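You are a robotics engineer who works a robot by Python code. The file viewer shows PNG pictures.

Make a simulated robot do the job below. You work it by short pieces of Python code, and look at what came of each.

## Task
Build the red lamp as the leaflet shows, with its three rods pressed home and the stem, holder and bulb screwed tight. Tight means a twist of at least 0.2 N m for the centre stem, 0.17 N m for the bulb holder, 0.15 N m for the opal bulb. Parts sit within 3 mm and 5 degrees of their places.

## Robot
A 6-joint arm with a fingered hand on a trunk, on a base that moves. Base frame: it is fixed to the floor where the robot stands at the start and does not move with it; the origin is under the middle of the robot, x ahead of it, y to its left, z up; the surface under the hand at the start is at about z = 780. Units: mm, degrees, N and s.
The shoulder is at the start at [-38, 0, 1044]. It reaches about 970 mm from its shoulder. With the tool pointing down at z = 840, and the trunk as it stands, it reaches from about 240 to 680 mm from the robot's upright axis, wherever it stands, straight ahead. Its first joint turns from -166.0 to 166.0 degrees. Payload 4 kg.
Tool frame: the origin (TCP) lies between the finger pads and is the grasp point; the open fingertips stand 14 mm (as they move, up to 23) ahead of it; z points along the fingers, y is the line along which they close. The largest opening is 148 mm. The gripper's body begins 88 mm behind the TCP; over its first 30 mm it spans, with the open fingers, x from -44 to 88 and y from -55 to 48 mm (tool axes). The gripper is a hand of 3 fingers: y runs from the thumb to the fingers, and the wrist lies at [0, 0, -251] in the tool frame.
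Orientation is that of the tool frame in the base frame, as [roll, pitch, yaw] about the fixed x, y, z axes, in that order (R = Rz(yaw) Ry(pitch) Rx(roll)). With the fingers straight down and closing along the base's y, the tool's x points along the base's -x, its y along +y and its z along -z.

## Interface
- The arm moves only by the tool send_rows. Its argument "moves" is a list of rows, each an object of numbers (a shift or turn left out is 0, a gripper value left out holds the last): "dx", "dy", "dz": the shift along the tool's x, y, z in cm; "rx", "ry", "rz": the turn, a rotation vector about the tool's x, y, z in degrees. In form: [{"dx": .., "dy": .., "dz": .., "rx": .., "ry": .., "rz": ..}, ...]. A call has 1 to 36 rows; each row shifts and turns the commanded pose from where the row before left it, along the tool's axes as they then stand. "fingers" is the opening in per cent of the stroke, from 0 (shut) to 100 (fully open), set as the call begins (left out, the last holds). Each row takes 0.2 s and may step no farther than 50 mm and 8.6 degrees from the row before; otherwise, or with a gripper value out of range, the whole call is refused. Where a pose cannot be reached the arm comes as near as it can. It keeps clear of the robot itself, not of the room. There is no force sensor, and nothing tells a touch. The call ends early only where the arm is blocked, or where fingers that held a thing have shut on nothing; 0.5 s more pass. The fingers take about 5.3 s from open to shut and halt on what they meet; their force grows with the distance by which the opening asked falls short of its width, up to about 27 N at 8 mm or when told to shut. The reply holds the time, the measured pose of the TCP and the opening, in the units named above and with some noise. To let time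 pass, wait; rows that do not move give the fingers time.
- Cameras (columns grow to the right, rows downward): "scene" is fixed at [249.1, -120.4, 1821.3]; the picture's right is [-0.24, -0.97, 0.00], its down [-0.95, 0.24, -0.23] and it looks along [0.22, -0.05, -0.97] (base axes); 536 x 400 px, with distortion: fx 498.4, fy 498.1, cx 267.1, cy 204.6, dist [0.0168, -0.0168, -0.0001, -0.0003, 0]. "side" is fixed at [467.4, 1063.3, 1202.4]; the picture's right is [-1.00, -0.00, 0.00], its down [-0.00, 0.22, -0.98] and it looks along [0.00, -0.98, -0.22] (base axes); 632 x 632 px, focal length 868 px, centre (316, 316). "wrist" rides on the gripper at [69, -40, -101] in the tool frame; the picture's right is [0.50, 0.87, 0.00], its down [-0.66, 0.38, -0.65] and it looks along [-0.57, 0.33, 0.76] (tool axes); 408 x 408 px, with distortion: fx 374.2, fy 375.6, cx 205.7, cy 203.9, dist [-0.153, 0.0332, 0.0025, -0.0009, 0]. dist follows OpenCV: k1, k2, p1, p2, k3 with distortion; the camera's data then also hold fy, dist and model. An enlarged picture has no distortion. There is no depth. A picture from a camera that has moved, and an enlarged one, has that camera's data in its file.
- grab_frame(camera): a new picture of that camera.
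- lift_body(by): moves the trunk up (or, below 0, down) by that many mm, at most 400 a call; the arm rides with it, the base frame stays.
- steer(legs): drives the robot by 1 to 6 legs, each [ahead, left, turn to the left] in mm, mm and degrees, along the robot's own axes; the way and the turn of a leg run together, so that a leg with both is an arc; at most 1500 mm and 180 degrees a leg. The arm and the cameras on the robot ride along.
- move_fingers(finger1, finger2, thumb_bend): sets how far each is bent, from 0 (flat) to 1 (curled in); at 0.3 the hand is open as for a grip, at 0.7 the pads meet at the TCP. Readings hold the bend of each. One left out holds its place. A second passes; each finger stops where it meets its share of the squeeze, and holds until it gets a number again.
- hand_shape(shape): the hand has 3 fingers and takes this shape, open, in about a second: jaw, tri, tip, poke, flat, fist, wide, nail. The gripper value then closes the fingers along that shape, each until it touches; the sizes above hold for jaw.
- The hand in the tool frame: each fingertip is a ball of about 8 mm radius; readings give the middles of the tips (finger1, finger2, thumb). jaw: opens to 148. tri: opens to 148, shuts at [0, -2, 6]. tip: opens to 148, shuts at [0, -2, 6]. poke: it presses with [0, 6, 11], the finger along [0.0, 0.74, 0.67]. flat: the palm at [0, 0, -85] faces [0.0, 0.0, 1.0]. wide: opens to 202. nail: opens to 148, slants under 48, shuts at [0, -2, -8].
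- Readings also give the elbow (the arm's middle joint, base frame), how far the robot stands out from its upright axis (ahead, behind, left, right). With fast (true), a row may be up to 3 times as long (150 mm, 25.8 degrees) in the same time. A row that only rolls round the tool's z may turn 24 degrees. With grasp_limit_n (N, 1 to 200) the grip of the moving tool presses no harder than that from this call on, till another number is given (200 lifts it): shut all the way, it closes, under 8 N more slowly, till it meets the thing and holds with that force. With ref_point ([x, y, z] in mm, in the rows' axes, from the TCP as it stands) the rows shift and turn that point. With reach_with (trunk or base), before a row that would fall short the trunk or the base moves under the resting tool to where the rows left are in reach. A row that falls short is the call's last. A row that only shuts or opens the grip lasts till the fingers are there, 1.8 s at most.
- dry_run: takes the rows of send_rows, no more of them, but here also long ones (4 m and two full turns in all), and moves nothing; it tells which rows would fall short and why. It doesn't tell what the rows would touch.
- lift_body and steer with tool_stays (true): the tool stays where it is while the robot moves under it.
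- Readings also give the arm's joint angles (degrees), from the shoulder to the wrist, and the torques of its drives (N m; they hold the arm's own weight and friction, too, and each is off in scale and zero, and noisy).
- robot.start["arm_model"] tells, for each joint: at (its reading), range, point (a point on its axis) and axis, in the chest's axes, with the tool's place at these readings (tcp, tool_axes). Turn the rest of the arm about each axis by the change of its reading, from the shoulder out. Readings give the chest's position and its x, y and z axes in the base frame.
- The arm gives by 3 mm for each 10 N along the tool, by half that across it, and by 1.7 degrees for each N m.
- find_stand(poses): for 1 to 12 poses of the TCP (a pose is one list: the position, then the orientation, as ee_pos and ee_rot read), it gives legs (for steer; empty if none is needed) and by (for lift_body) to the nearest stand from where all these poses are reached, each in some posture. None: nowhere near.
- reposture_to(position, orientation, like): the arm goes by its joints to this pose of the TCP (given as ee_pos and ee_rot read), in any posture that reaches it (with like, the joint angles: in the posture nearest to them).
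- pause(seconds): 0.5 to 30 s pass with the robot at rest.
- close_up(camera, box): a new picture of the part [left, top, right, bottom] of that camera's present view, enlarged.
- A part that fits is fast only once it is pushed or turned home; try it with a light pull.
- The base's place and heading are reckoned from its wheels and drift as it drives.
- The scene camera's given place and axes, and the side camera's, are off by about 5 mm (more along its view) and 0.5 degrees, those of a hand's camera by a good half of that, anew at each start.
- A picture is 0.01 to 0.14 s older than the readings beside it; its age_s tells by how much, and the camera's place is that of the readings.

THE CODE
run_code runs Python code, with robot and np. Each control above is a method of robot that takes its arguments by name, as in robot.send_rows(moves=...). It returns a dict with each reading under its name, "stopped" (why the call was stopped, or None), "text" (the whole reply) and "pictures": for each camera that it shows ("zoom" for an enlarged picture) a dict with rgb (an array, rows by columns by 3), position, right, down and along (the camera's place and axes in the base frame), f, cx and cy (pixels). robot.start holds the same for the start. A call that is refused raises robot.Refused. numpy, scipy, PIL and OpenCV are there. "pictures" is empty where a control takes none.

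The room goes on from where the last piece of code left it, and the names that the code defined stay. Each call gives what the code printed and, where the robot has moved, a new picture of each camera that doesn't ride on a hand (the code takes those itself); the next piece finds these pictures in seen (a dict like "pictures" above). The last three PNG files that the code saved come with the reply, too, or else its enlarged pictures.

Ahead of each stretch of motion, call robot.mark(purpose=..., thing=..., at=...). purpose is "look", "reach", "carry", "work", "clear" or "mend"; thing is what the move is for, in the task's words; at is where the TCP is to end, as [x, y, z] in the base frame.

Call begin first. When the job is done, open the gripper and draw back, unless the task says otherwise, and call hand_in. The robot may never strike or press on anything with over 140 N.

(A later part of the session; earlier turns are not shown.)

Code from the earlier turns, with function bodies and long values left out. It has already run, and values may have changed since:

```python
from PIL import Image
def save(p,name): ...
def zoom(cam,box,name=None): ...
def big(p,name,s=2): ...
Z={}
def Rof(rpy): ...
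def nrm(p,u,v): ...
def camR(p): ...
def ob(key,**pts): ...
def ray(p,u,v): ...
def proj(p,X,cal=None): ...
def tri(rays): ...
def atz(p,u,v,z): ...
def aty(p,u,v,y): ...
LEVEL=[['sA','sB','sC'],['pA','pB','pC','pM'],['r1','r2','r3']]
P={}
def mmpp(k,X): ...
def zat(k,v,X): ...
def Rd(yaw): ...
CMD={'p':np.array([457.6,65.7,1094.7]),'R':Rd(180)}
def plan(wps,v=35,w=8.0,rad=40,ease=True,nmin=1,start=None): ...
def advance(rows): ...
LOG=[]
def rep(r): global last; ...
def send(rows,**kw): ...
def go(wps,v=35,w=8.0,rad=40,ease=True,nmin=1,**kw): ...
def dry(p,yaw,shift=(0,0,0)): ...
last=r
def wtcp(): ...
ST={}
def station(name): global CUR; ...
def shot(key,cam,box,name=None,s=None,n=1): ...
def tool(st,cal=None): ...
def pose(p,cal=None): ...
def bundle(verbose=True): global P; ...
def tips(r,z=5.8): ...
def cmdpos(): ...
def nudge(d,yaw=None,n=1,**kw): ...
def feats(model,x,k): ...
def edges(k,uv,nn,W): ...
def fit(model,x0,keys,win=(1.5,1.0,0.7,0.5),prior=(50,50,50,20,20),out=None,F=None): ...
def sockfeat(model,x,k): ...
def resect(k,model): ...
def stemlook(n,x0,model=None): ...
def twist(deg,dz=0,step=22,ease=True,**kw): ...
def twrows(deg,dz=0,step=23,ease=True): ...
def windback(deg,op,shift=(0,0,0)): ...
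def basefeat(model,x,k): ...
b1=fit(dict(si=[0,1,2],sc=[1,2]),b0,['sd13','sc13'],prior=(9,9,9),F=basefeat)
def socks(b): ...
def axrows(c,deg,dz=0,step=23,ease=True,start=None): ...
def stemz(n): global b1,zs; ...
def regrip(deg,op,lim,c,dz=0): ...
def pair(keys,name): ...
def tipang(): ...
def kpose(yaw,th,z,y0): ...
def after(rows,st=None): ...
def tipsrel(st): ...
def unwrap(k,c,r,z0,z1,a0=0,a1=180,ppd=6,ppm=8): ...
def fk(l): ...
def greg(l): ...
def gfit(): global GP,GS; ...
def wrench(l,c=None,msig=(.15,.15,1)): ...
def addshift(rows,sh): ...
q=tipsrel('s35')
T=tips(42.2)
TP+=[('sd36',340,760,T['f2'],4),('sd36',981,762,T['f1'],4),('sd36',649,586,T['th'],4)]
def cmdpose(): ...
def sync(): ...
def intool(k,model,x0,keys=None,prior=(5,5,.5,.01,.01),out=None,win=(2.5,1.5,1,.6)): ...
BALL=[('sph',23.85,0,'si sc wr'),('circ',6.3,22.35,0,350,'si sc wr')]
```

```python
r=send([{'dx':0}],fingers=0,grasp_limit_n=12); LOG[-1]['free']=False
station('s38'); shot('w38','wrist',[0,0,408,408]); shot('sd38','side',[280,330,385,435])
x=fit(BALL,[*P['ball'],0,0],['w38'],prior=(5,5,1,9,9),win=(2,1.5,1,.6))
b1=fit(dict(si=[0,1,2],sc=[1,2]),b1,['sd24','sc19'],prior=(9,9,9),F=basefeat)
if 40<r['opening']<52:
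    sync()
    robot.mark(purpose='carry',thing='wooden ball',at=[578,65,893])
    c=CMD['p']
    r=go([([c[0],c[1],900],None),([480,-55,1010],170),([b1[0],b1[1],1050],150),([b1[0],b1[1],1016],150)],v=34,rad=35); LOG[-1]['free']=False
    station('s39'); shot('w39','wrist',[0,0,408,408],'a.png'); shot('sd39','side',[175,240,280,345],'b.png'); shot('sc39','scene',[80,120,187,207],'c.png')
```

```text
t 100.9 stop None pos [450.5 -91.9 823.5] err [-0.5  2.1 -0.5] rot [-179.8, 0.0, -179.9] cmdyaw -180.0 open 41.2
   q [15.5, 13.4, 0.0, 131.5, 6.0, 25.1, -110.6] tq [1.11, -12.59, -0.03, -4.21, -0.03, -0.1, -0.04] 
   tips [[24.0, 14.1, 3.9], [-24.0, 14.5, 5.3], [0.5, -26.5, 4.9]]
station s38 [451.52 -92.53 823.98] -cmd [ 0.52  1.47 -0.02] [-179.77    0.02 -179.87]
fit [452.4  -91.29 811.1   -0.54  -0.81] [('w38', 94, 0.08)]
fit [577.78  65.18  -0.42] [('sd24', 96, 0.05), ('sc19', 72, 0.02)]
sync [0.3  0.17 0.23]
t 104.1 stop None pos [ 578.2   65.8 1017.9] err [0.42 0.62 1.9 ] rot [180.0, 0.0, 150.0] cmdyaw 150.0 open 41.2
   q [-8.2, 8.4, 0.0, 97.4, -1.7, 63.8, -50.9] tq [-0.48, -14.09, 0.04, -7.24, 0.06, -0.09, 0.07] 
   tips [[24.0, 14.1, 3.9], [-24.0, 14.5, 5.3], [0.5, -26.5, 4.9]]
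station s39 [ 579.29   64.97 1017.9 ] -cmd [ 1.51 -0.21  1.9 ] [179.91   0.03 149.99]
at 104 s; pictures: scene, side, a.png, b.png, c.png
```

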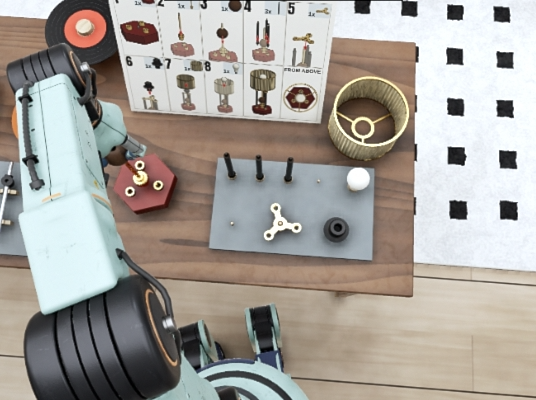

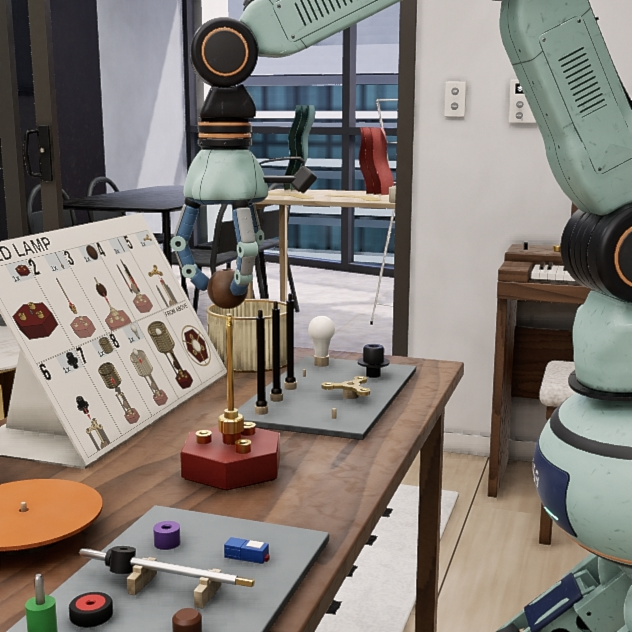

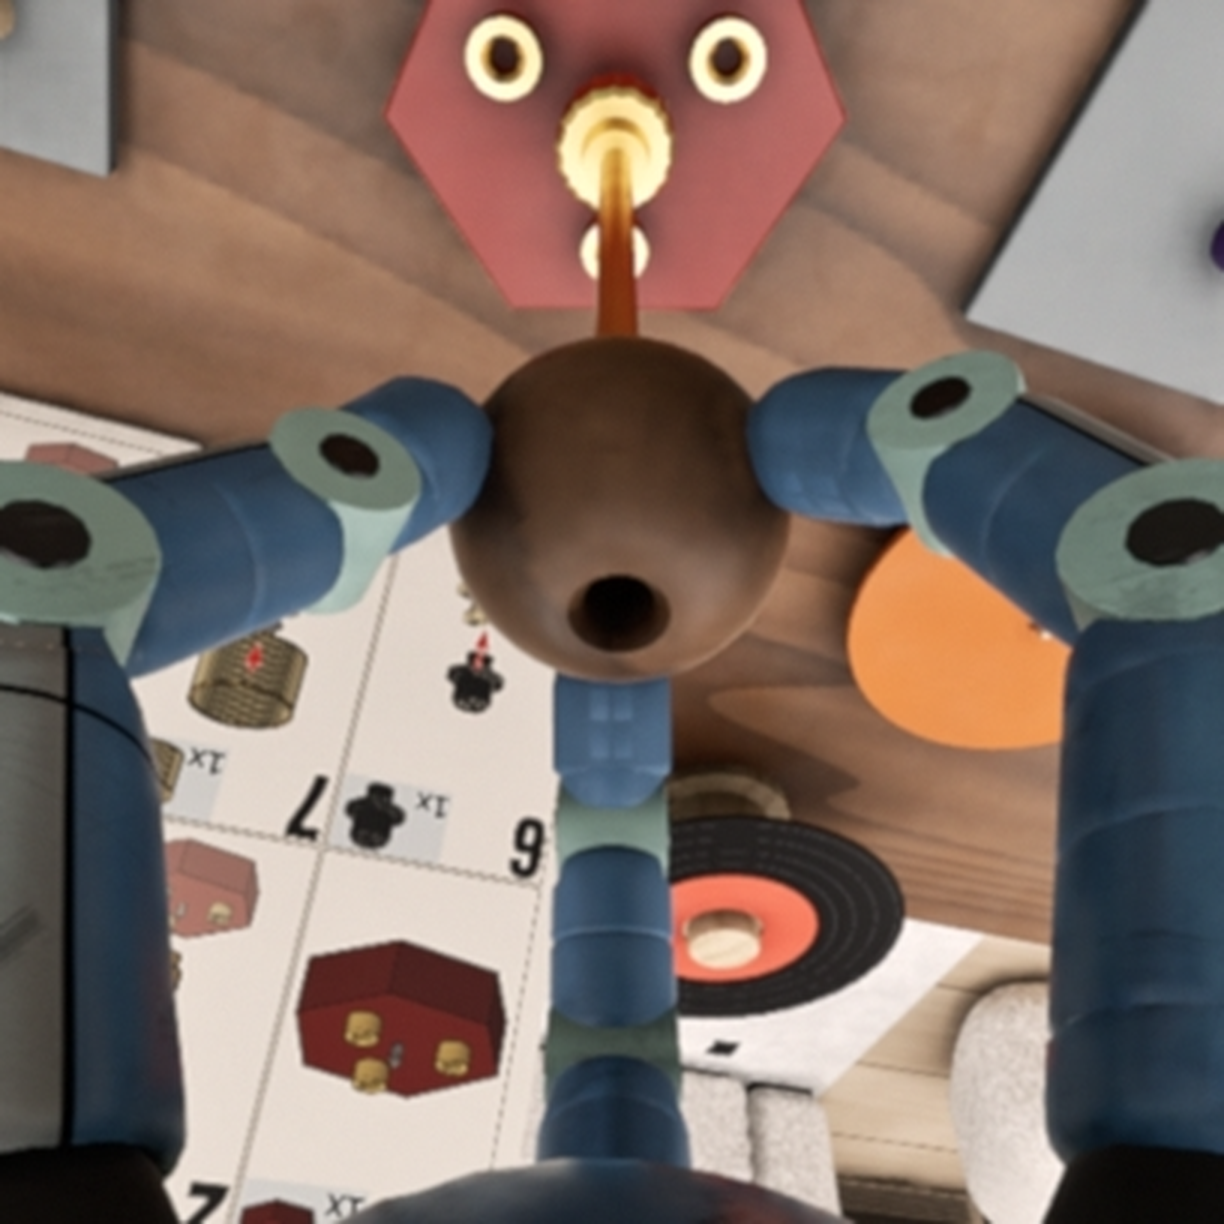

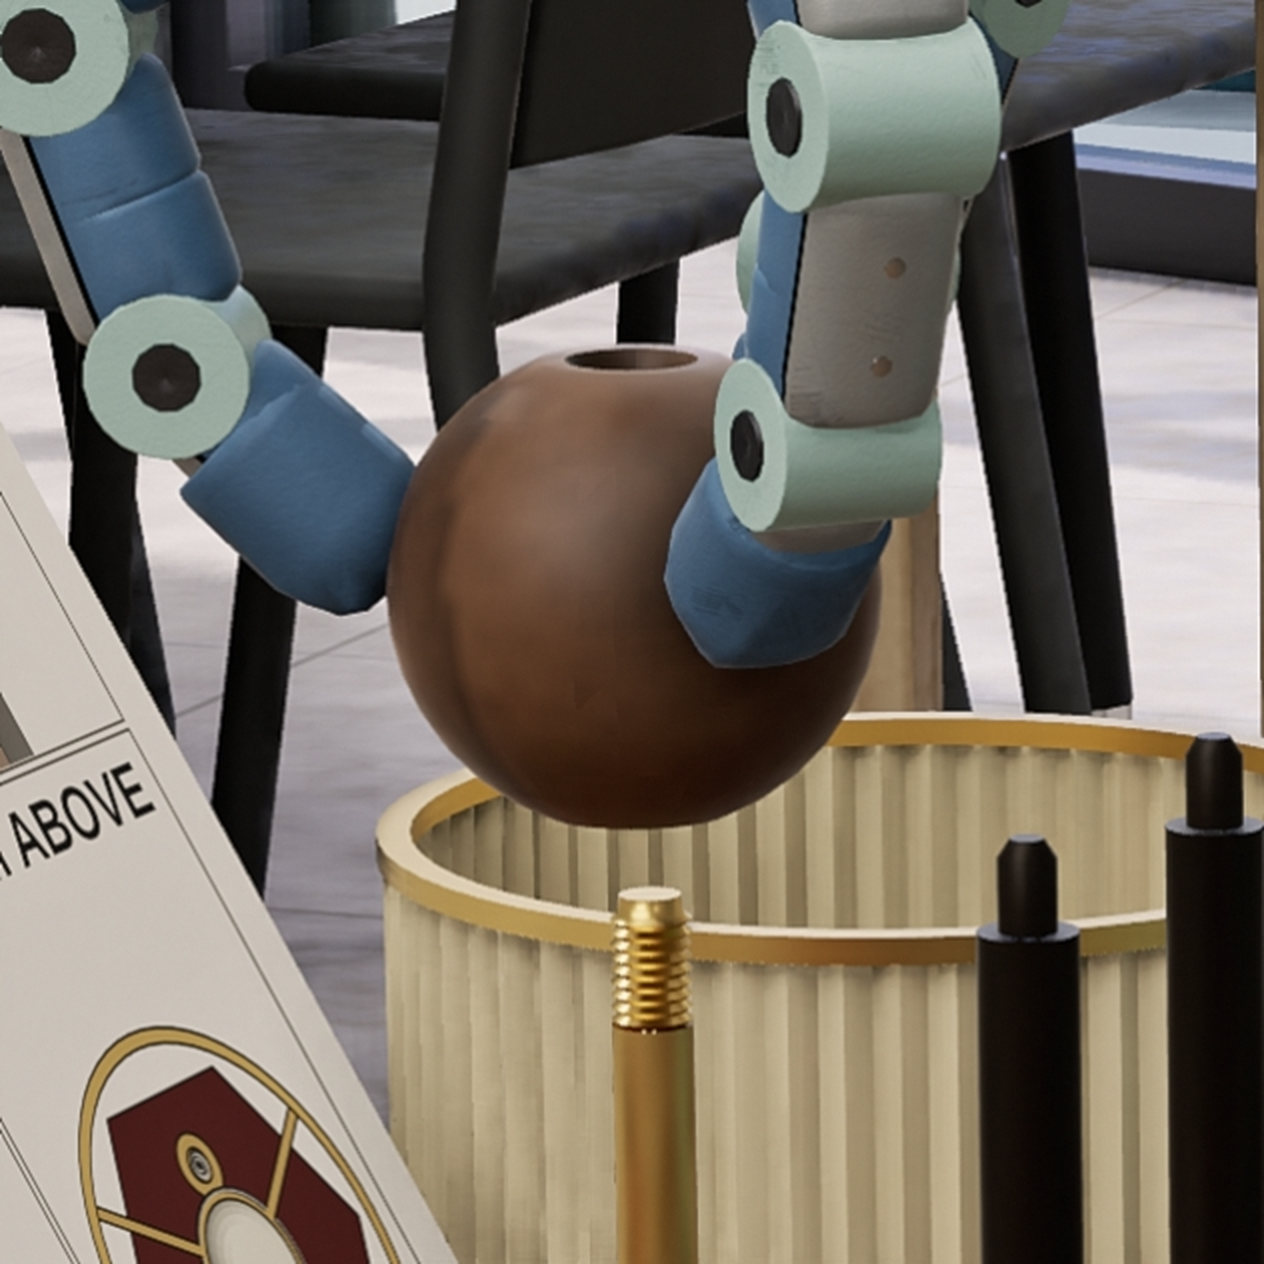

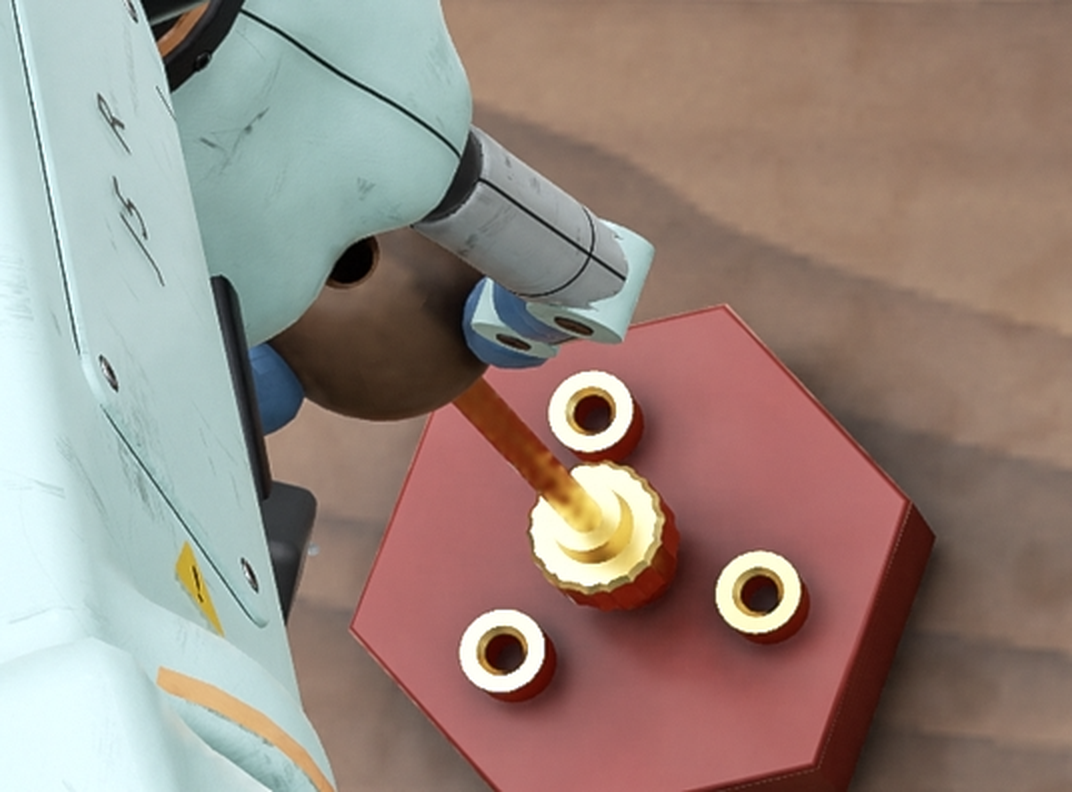

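```python
def socks(b): return [np.array([b[0]+34*np.cos(np.radians(b[2]+a)),b[1]+34*np.sin(np.radians(b[2]+a)),P['sA'][2]]) for a in (0,-120,120)]
b1=fit(dict(sc=[0,1,2],si=[0,1,2]),b1,['sc39','sd24'],prior=(9,9,9),F=basefeat)
resect('w39',[(c,9.55) for c in socks(b1)[1:]])
top=aty('sd39',651,892,b1[1]); print('stem top',top)
x=fit(BALL,[579,65.3,1005.3,0,0],['w39','sd39','sc39'],win=(2,1.5,1,.6),out='a.png')
off=x[:3]-tool('s39')[0]; print(off)
sync()
tg=top-off; tg[:2]-=0.5*(tool('s39')[0]-CMD['p'])[:2]
r=go([([tg[0],tg[1],1013],None),([tg[0],tg[1],1002],None)],v=4,rad=2,ease=False); LOG[-1]['free']=False
print(*wrench(last,msig=(.03,.03,1)))
station('s40'); shot('w40','wrist',[0,0,408,408]); shot('sd40','side',[175,240,280,345],'b.png')
resect('w40',[(c,9.55) for c in socks(b1)[1:]])
x=fit(BALL,[*(tool('s40')[0]+off),0,0],['w40','sd40'],win=(2,1.5,1,.6))
```

```text
fit [577.75  65.23  -0.45] [('sc39', 108, 0.11), ('sd24', 96, 0.06)]
fit [1.26 0.86 0.16] [('w39', 72, 0.29)]
tcp [ 578.02   64.1  1017.73] cmd [ 577.78   65.18 1016.  ]
stem top [577.7   65.23 975.09]
fit [ 578.76   64.91 1005.49   -0.31   -0.42] [('w39', 93, 0.06), ('sd39', 100, 0.05), ('sc39', 45, 0.41)]
[  0.74   0.81 -12.24]
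sync [-0.25 -0.07  0.03]
t 105.4 stop None pos [ 576.6   64.9 1002.6] err [-0.11 -0.02  0.6 ] rot [179.9, 0.1, 150.0] cmdyaw 150.0 open 41.2
   q [-8.2, 8.8, 0.0, 99.4, -1.7, 61.3, -50.9] tq [-0.06, -14.74, -0.02, -7.0, -0.04, 0.19, 0.06] 
   tips [[24.0, 14.1, 3.9], [-24.0, 14.5, 5.3], [0.5, -26.5, 4.9]]
[-0.91 -0.32  0.68 -0.   -0.    0.  ] [0.29 0.27 0.46 0.03 0.03 0.05]
station s40 [ 576.79   64.53 1002.77] -cmd [ 0.07 -0.39  0.77] [179.86   0.18 149.99]
fit [0.42 0.12 0.17] [('w40', 72, 0.28)]
tcp [ 576.36   64.4  1002.59] cmd [ 576.71   64.92 1002.  ]
fit [577.16  65.05 990.85  -1.2   -0.17] [('w40', 93, 0.17), ('sd40', 102, 0.1)]
at 105 s; pictures: scene, side, a.png, b.png
```

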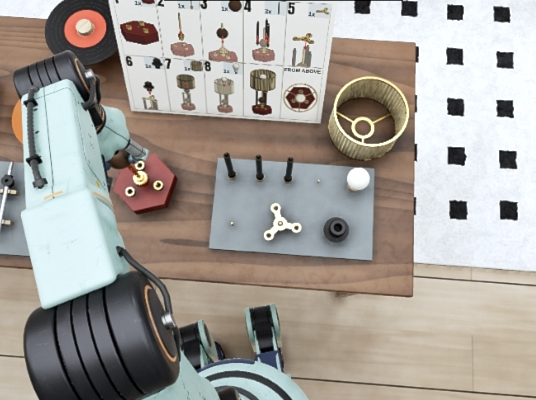

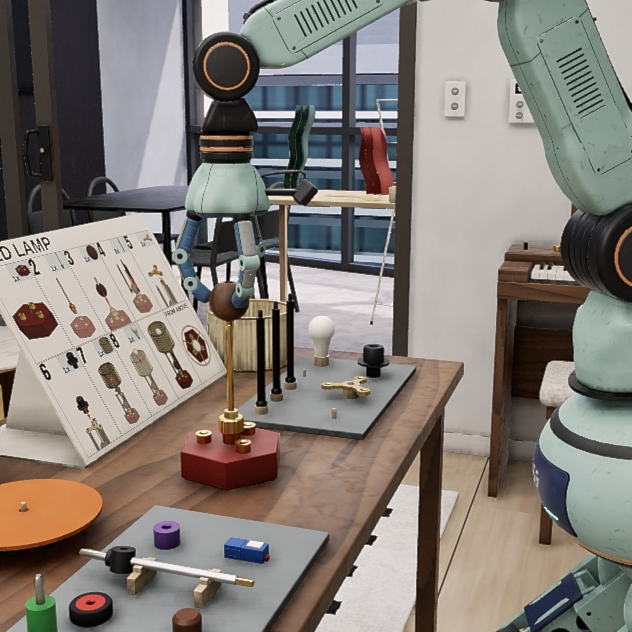

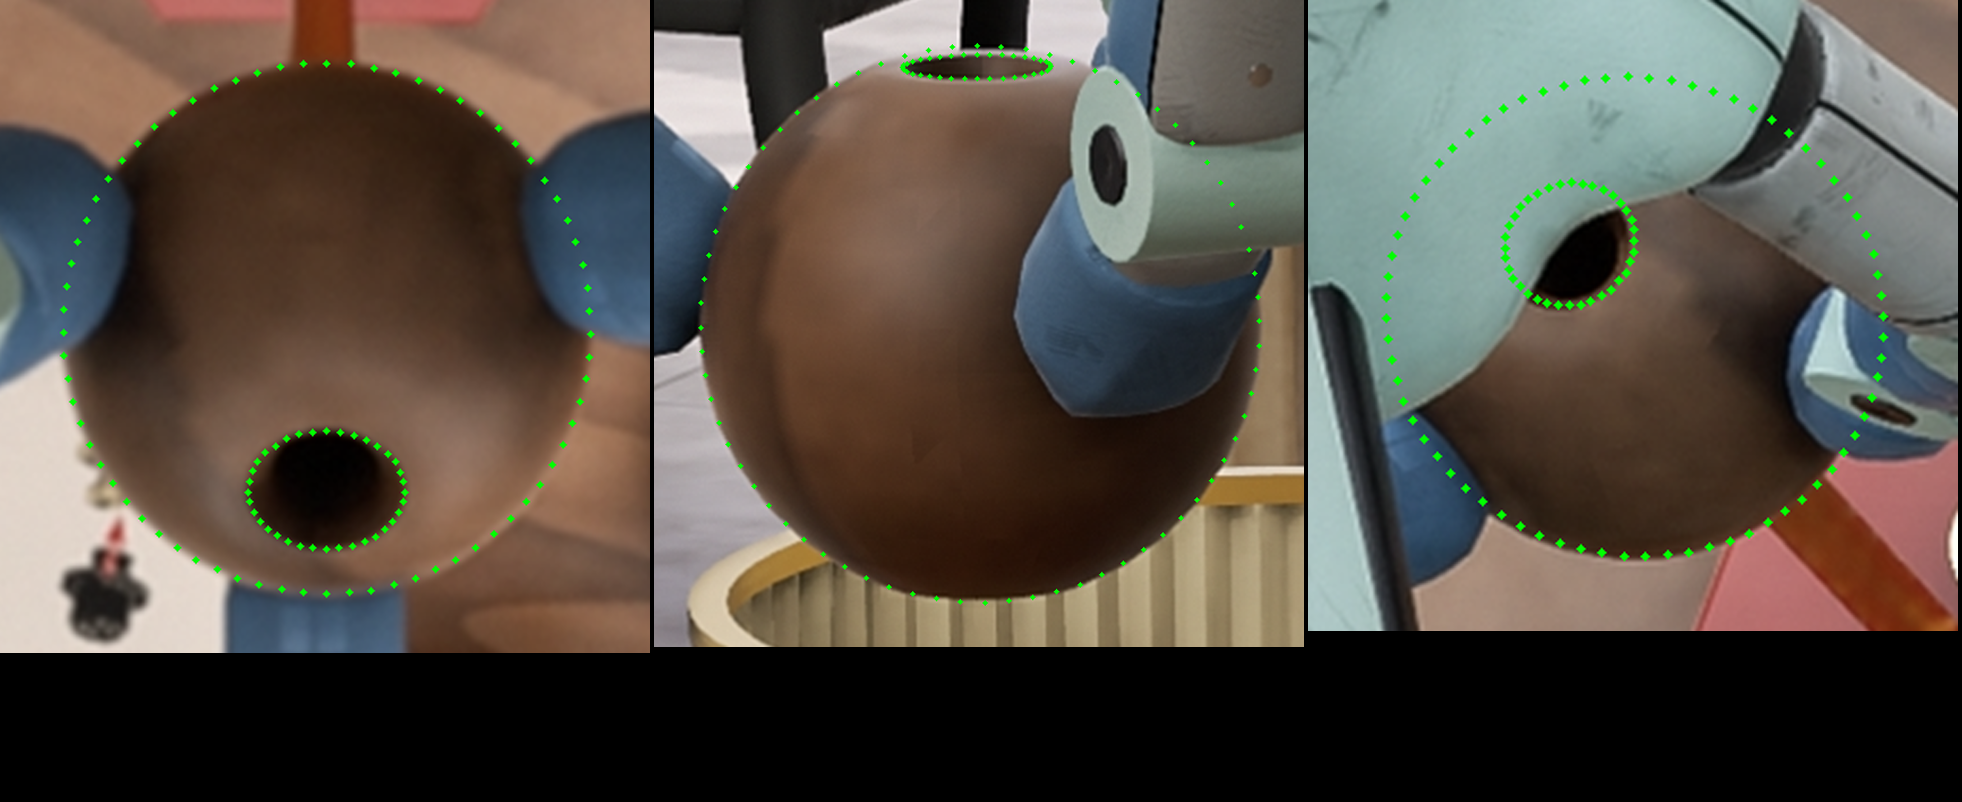

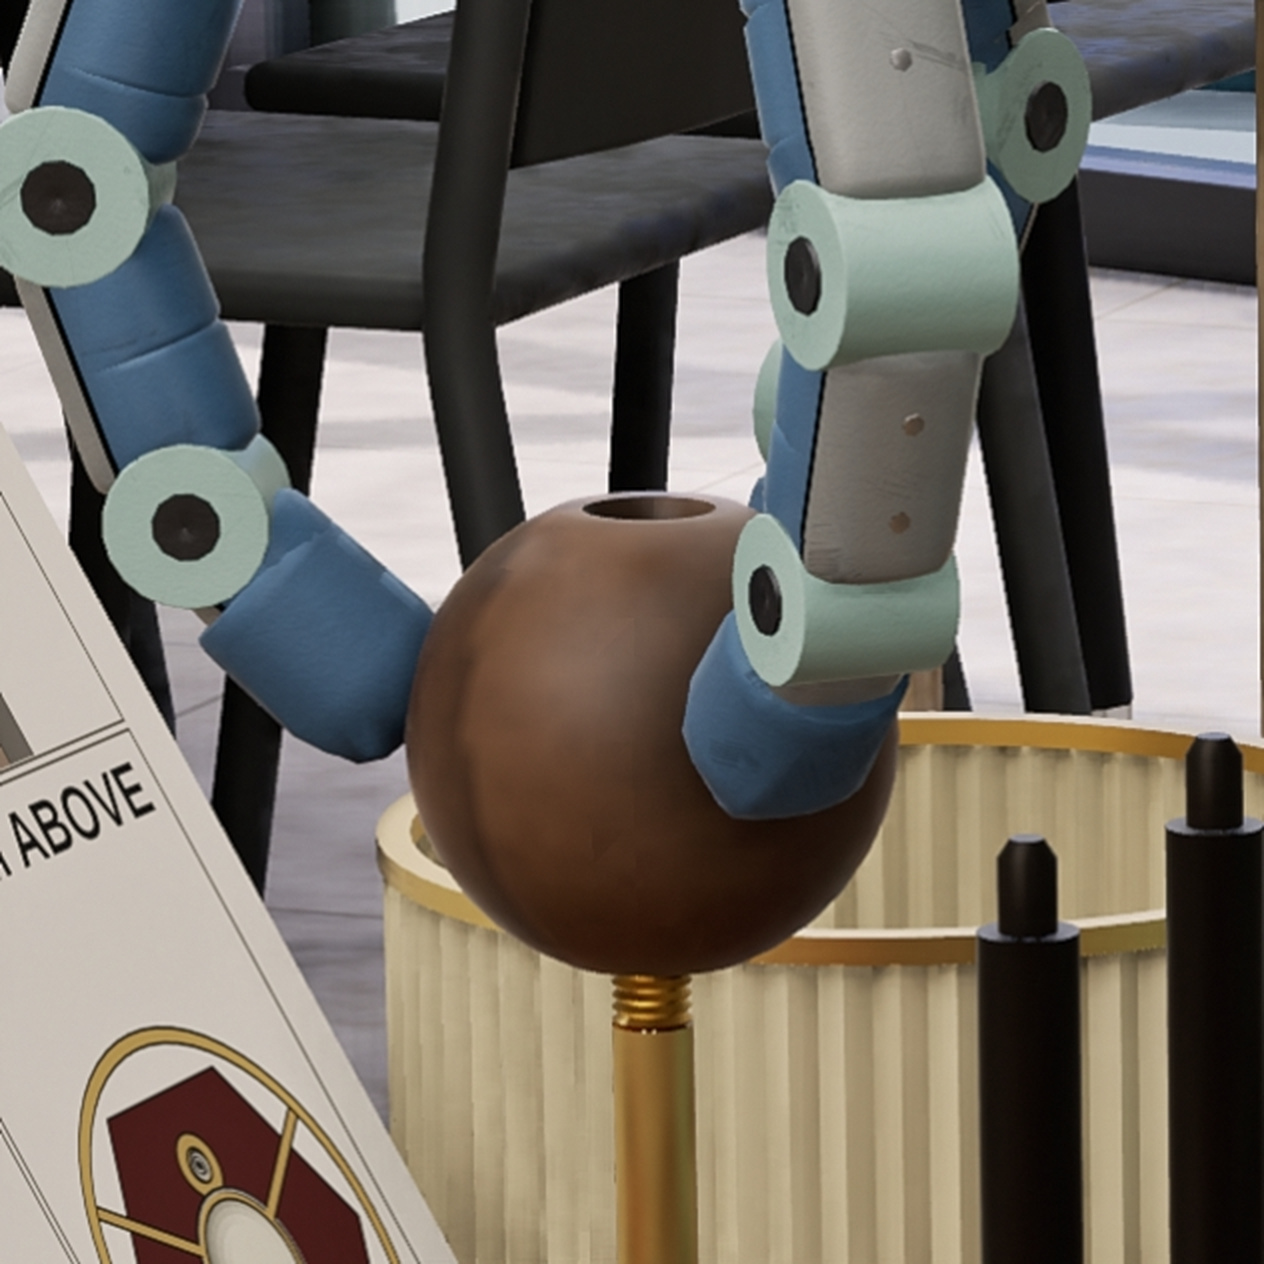

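```python
r=go([([577.0,65.0,893],None)],v=14); LOG[-1]['free']=False
print(*wrench(last,msig=(.03,.03,1)))
station('s41'); shot('sd41','side',[180,350,285,455],'b.png'); shot('w41','wrist',[0,0,408,408],'a.png')
x=fit(BALL,[b1[0],b1[1],last['ee_pos'][2]-12,0,0],['sd41'],prior=(5,.01,5,1,1),win=(2,1.5,1,.6))
```

```text
t 108.0 stop None pos [576.7  64.7 892.5] err [-0.3 -0.3 -0.5] rot [180.0, 0.0, 150.0] cmdyaw 150.0 open 41.1
   q [-7.8, 17.4, 0.0, 106.5, -2.0, 45.7, -50.7] tq [0.03, -15.94, -0.09, -6.36, -0.03, -0.13, 0.02] 
   tips [[24.0, 14.1, 3.9], [-24.0, 14.5, 5.3], [0.5, -26.5, 4.9]]
[ 0.33 -0.07 -0.16 -0.   -0.    0.03] [0.28 0.31 0.49 0.03 0.03 0.05]
station s41 [577.7   64.37 892.79] -cmd [ 0.7  -0.63 -0.21] [179.95   0.09 150.  ]
fit [577.58  65.23 881.37  -0.25   0.24] [('sd41', 87, 0.05)]
at 108 s; pictures: scene, side, b.png, a.png
```

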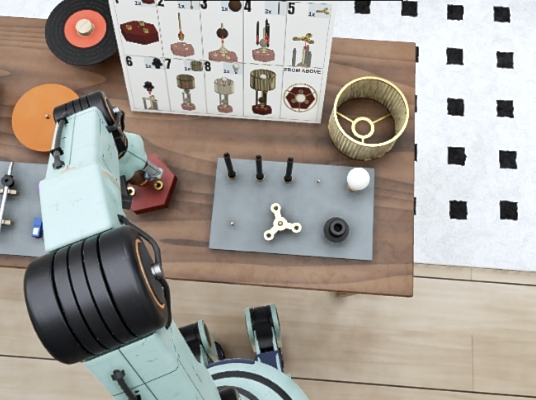

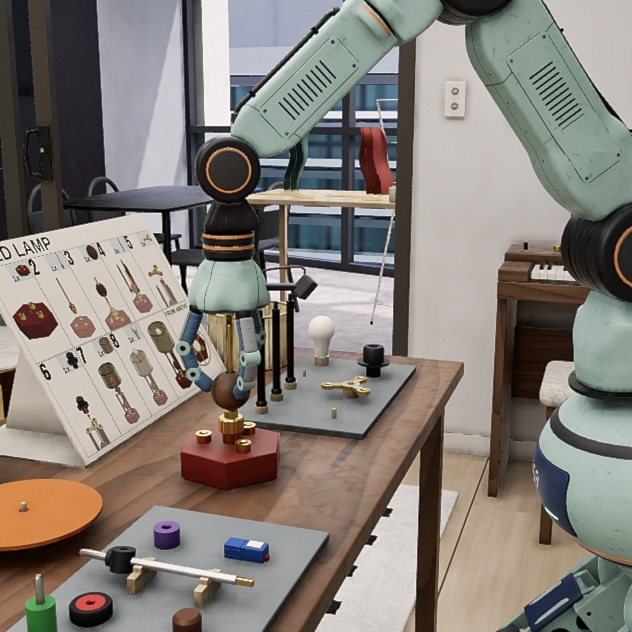

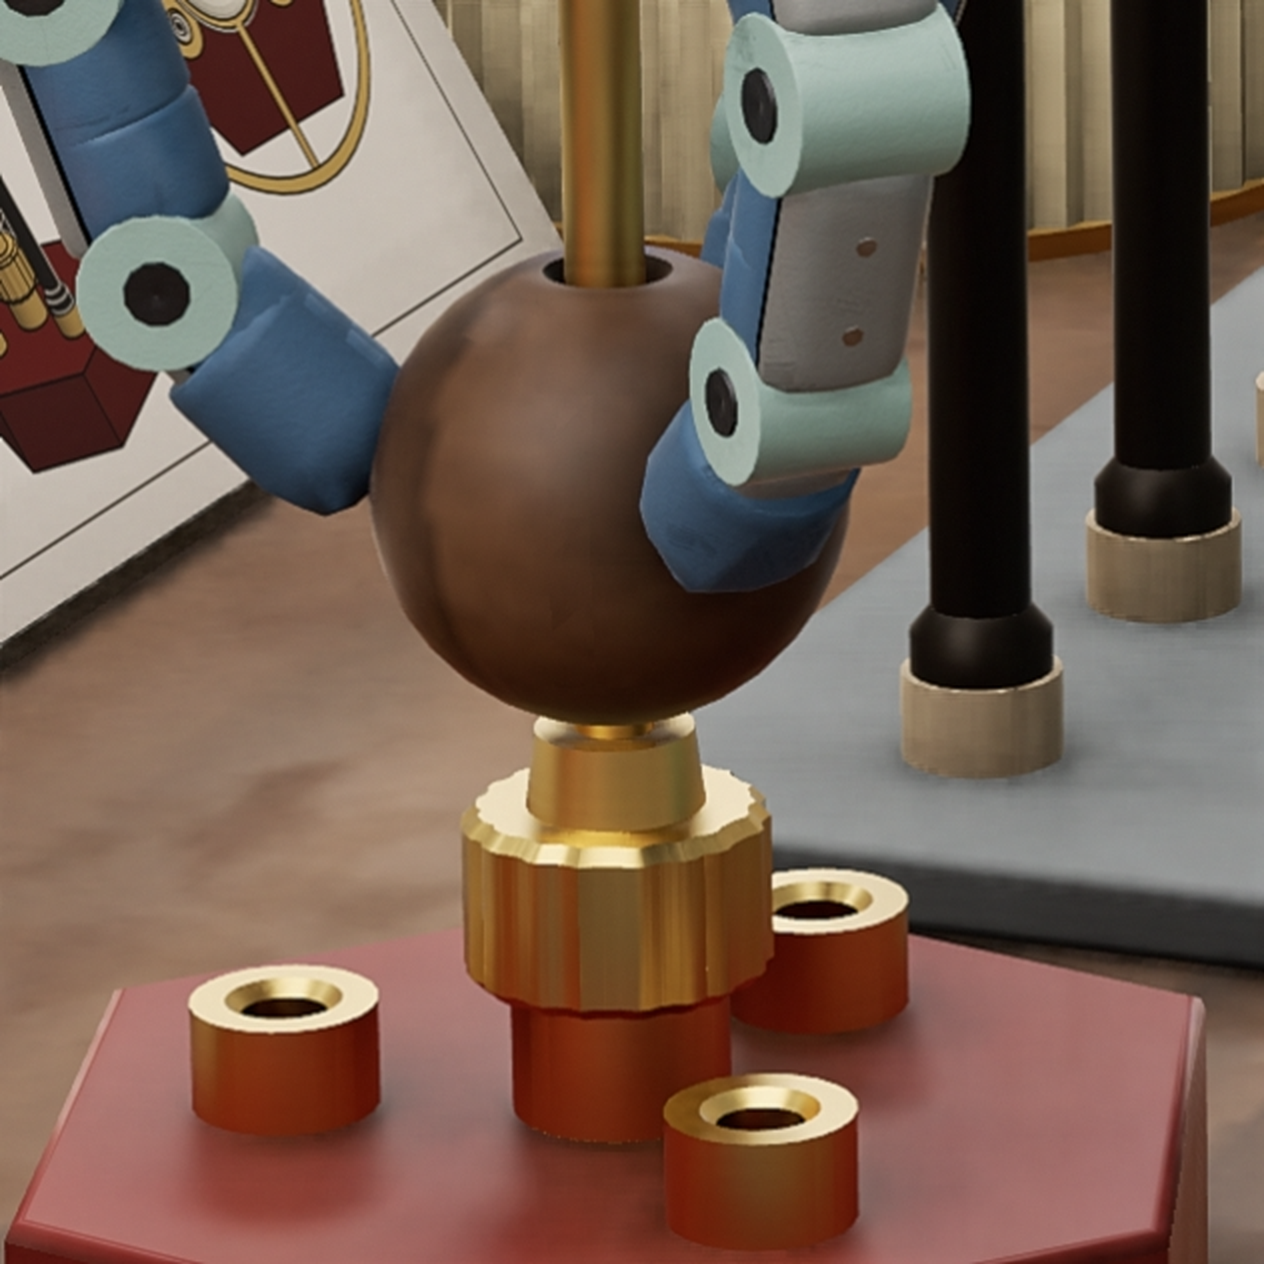

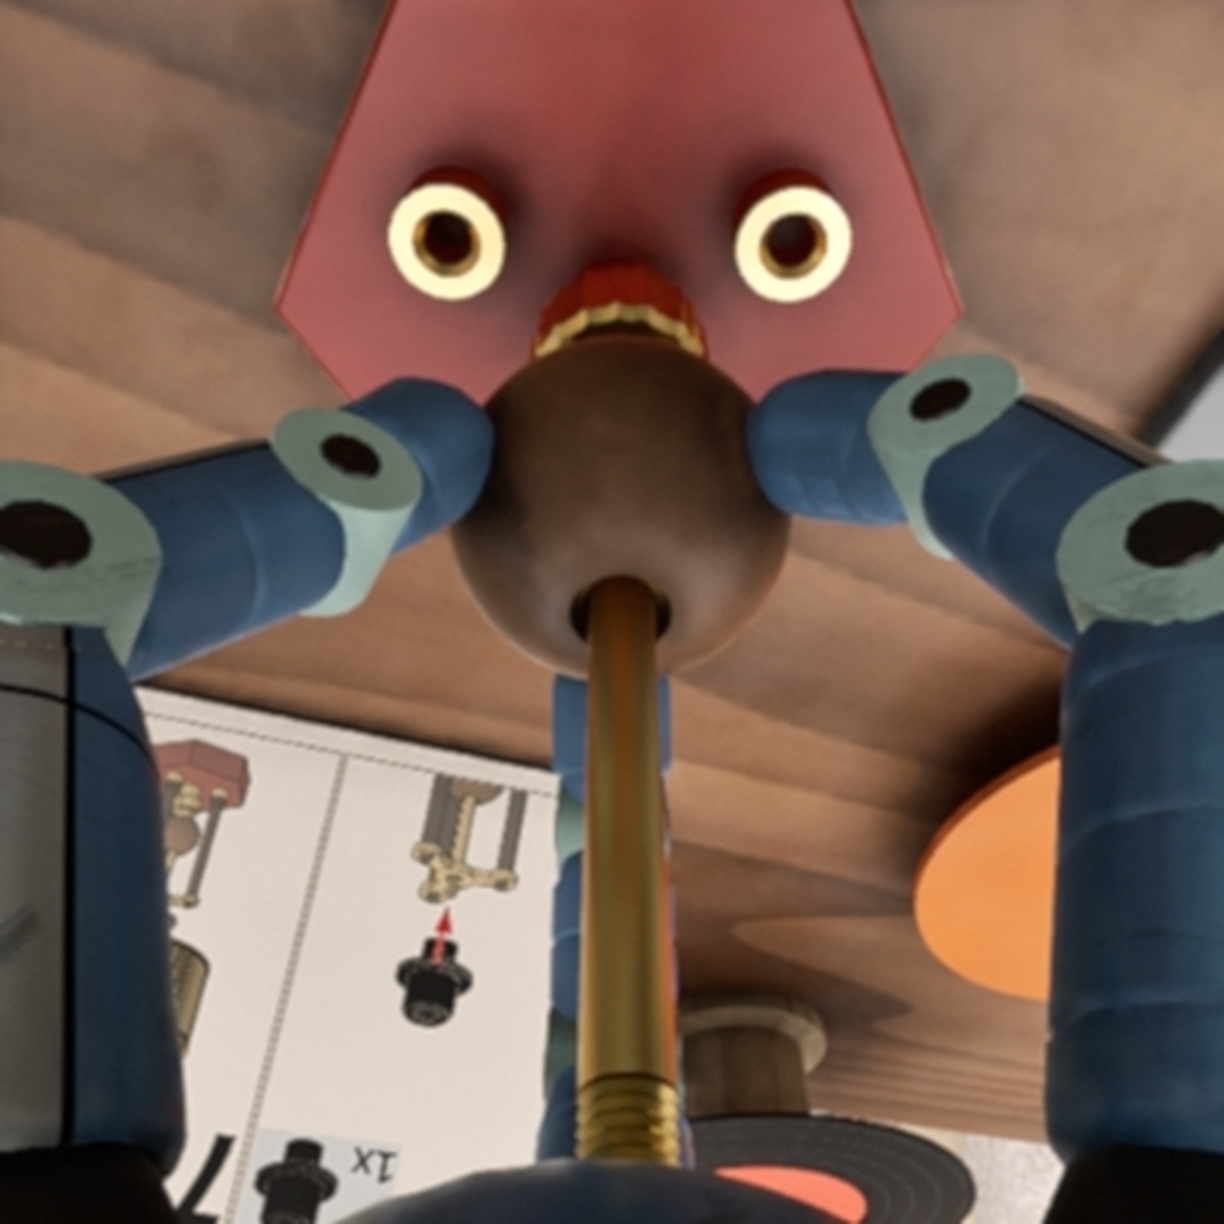

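```python
ob('w41',tB=(447,241),tC=(793,244))
robot.mark(purpose='clear',thing='wooden ball',at=[577,65,1010])
r=nudge([0,0,-1.2],n=3,fingers=38)
shot('sd42','side',[180,350,285,455])
x=fit(BALL,[b1[0],b1[1],878.8,0,0],['sd42'],prior=(5,.01,5,1,1),win=(2,1.5,1,.6))
sync()
robot.mark(purpose='reach',thing='rod',at=[517,-230,918])
c=P['r3']; print(P['r1'],P['r2'],P['r3'])
r=go([([577,65,1020],None),([c[0]+3,c[1]+15,1010],None),([c[0],c[1],975],None),([c[0],c[1],918],None)],v=32,rad=28,fingers=22)
station('s43'); shot('w43','wrist',[0,0,408,408],'a.png'); shot('sd43','side',[235,285,345,395],'b.png')
```

```text
t 109.5 stop None pos [575.9  65.6 891.2] err [-1.1  0.6 -0.6] rot [180.0, 0.0, 150.0] cmdyaw 150.0 open 56.7
   q [-7.9, 17.5, 0.0, 106.8, -2.1, 45.4, -50.5] tq [-0.21, -15.26, 0.02, -6.45, 0.05, -0.12, -0.05] 
   tips [[31.4, 18.3, 6.2], [-30.6, 17.9, 6.1], [-0.4, -35.7, 5.5]]
fit [578.13  65.23 877.95   0.03   0.22] [('sd42', 85, 0.06)]
sync [-0.23 -0.28  0.53]
[ 554.05 -116.17  940.31] [ 535.55 -173.36  940.26] [ 517.01 -230.41  940.37]
t 113.8 stop None pos [ 516.2 -230.6  918.5] err [-0.81 -0.19  0.5 ] rot [180.0, 0.0, 150.0] cmdyaw 150.0 open 32.9
   q [31.0, 15.6, 0.0, 106.7, 7.2, 48.8, -95.0] tq [1.84, -15.32, 0.09, -7.02, -0.07, -0.04, 0.1] 
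   tips [[20.6, 12.1, 6.7], [-20.9, 12.8, 5.6], [1.1, -24.1, 5.3]]
station s43 [ 516.4  -230.06  917.97] -cmd [-0.61  0.34 -0.03] [179.96   0.03 150.02]
at 114 s; pictures: scene, side, a.png, b.png
```

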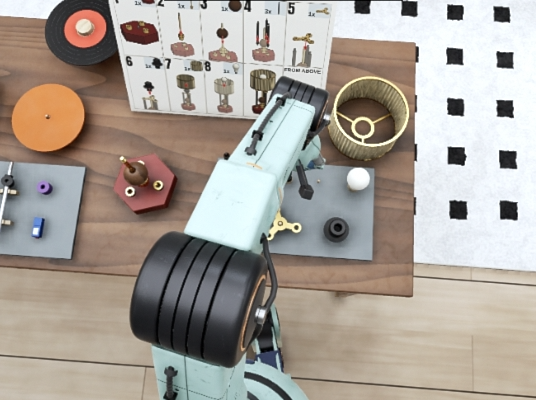

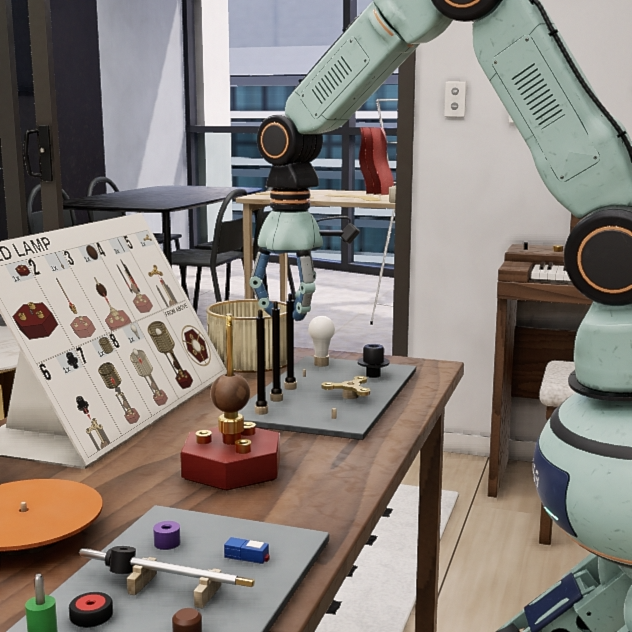

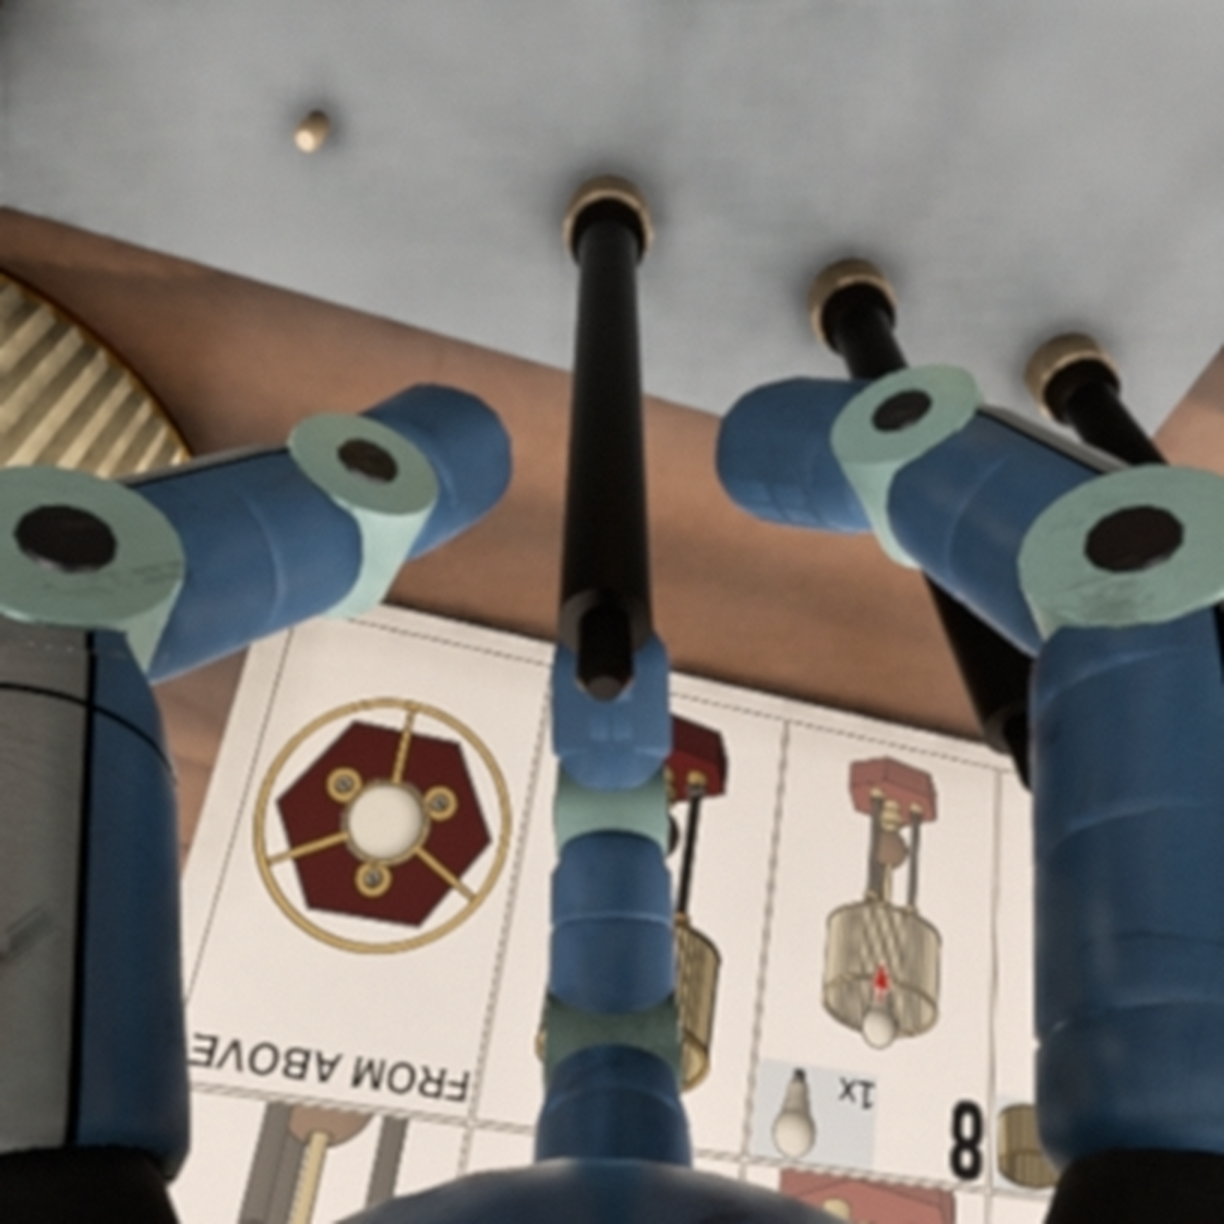

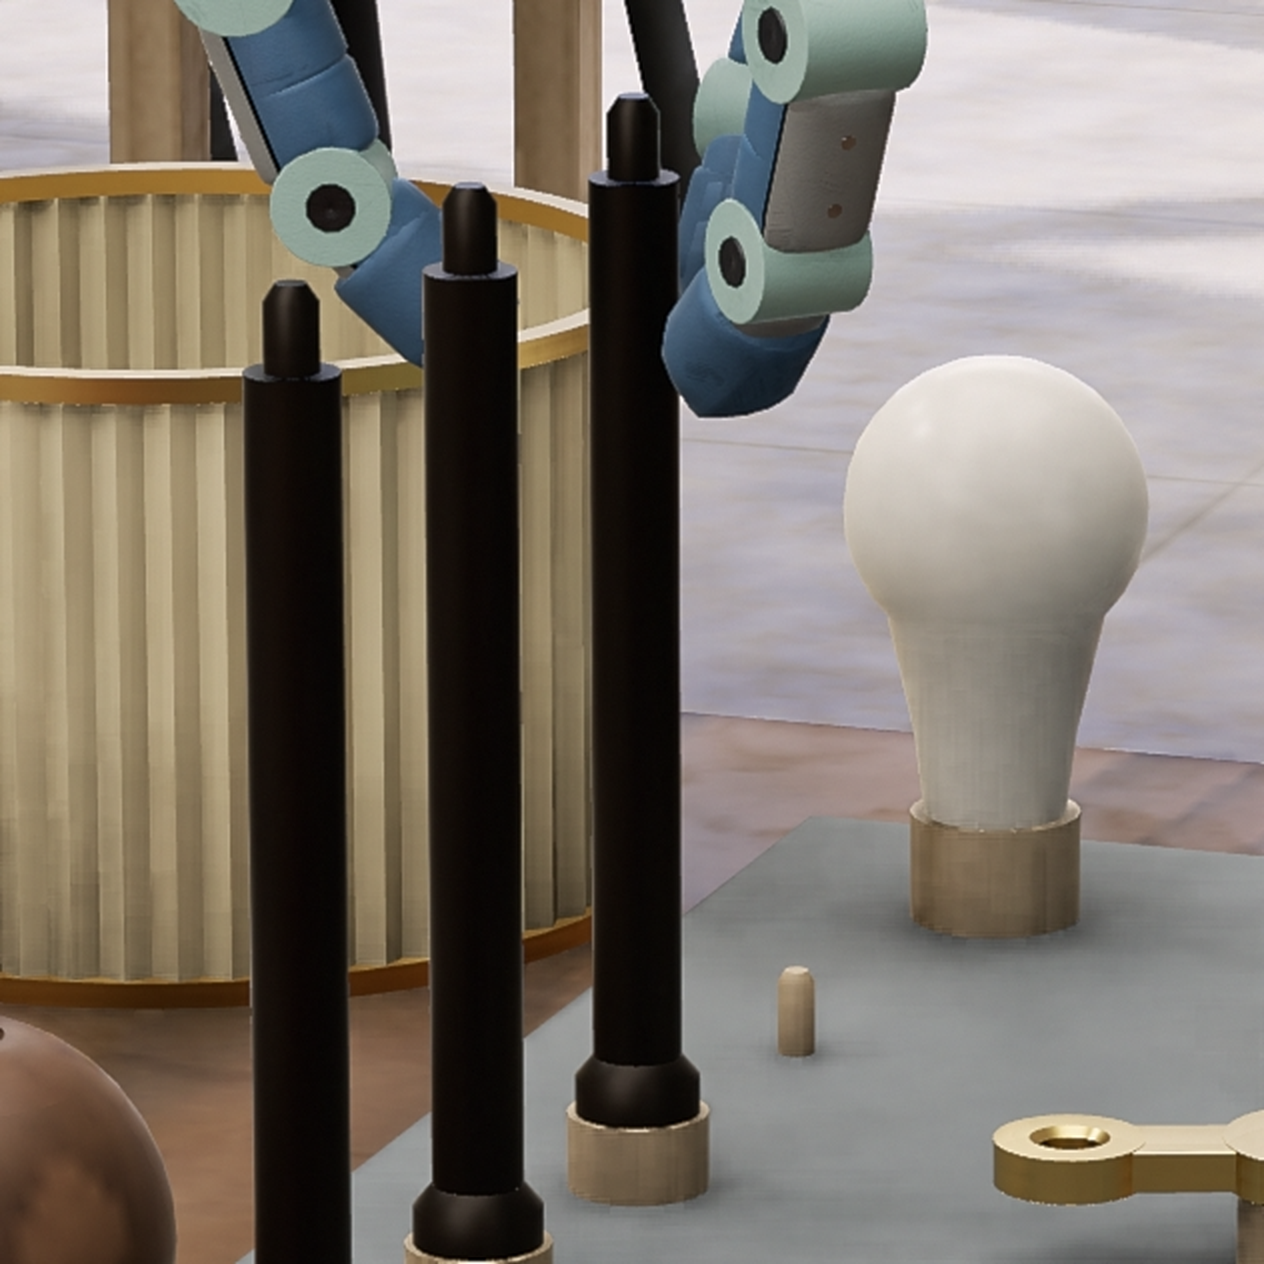

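```python
ROD=[('cyl',5.72,-125,-45,'si wr'),('cyl',3.25,-10,-3.5,'si'),('circ',1.9,0,0,350,'wr'),('circ',1.9,0,100,260,'si'),('cyl',8.15,-139,-136,'si'),('circ',5.72,-11,-60,60,'wr')]
x=fit(ROD,[*P['r3'],0,0],['sd43','w43'],out='a.png'); print(x[:3]-tool('s43')[0])
r=nudge([0.2,-0.8,0],n=4,fingers=0,grasp_limit_n=15); print(tipang()); print(*wrench(last,msig=(.03,.03,1)))
station('s44'); shot('w44','wrist',[0,0,408,408],'b.png'); shot('sd44','side',[235,285,345,395])
x=fit(ROD,[*P['r3'],0,0],['sd44','w44'],win=(2,1.5,1,.6,.5)); print(x[:3]-tool('s44')[0])
```

```text
fit [ 517.2  -231.17  940.73    0.18   -0.01] [('sd43', 101, 0.11), ('w43', 65, 0.05)]
[ 0.8  -1.1  22.76]
t 116.0 stop None pos [ 516.8 -231.4  917.1] err [-0.41 -0.19 -0.9 ] rot [180.0, 0.0, 150.0] cmdyaw 150.0 open 9.8
   q [31.1, 15.8, 0.0, 106.4, 7.2, 48.9, -95.1] tq [1.97, -14.97, -0.1, -6.89, -0.04, 0.09, 0.07] 
   tips [[9.5, 6.1, 5.0], [-10.2, 5.7, 5.0], [-0.2, -10.8, 5.7]]
[ 2.7   0.8  -1.06]
[-0.48 -0.1   0.08  0.    0.   -0.03] [0.29 0.29 0.49 0.03 0.03 0.05]
station s44 [ 516.83 -230.33  917.61] -cmd [-0.38  0.88 -0.39] [179.99  -0.   150.02]
fit [ 517.38 -230.97  941.68    0.24   -0.07] [('sd44', 101, 0.1), ('w44', 62, 0.08)]
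[ 0.56 -0.64 24.08]
at 116 s; pictures: scene, side, a.png, b.png
```

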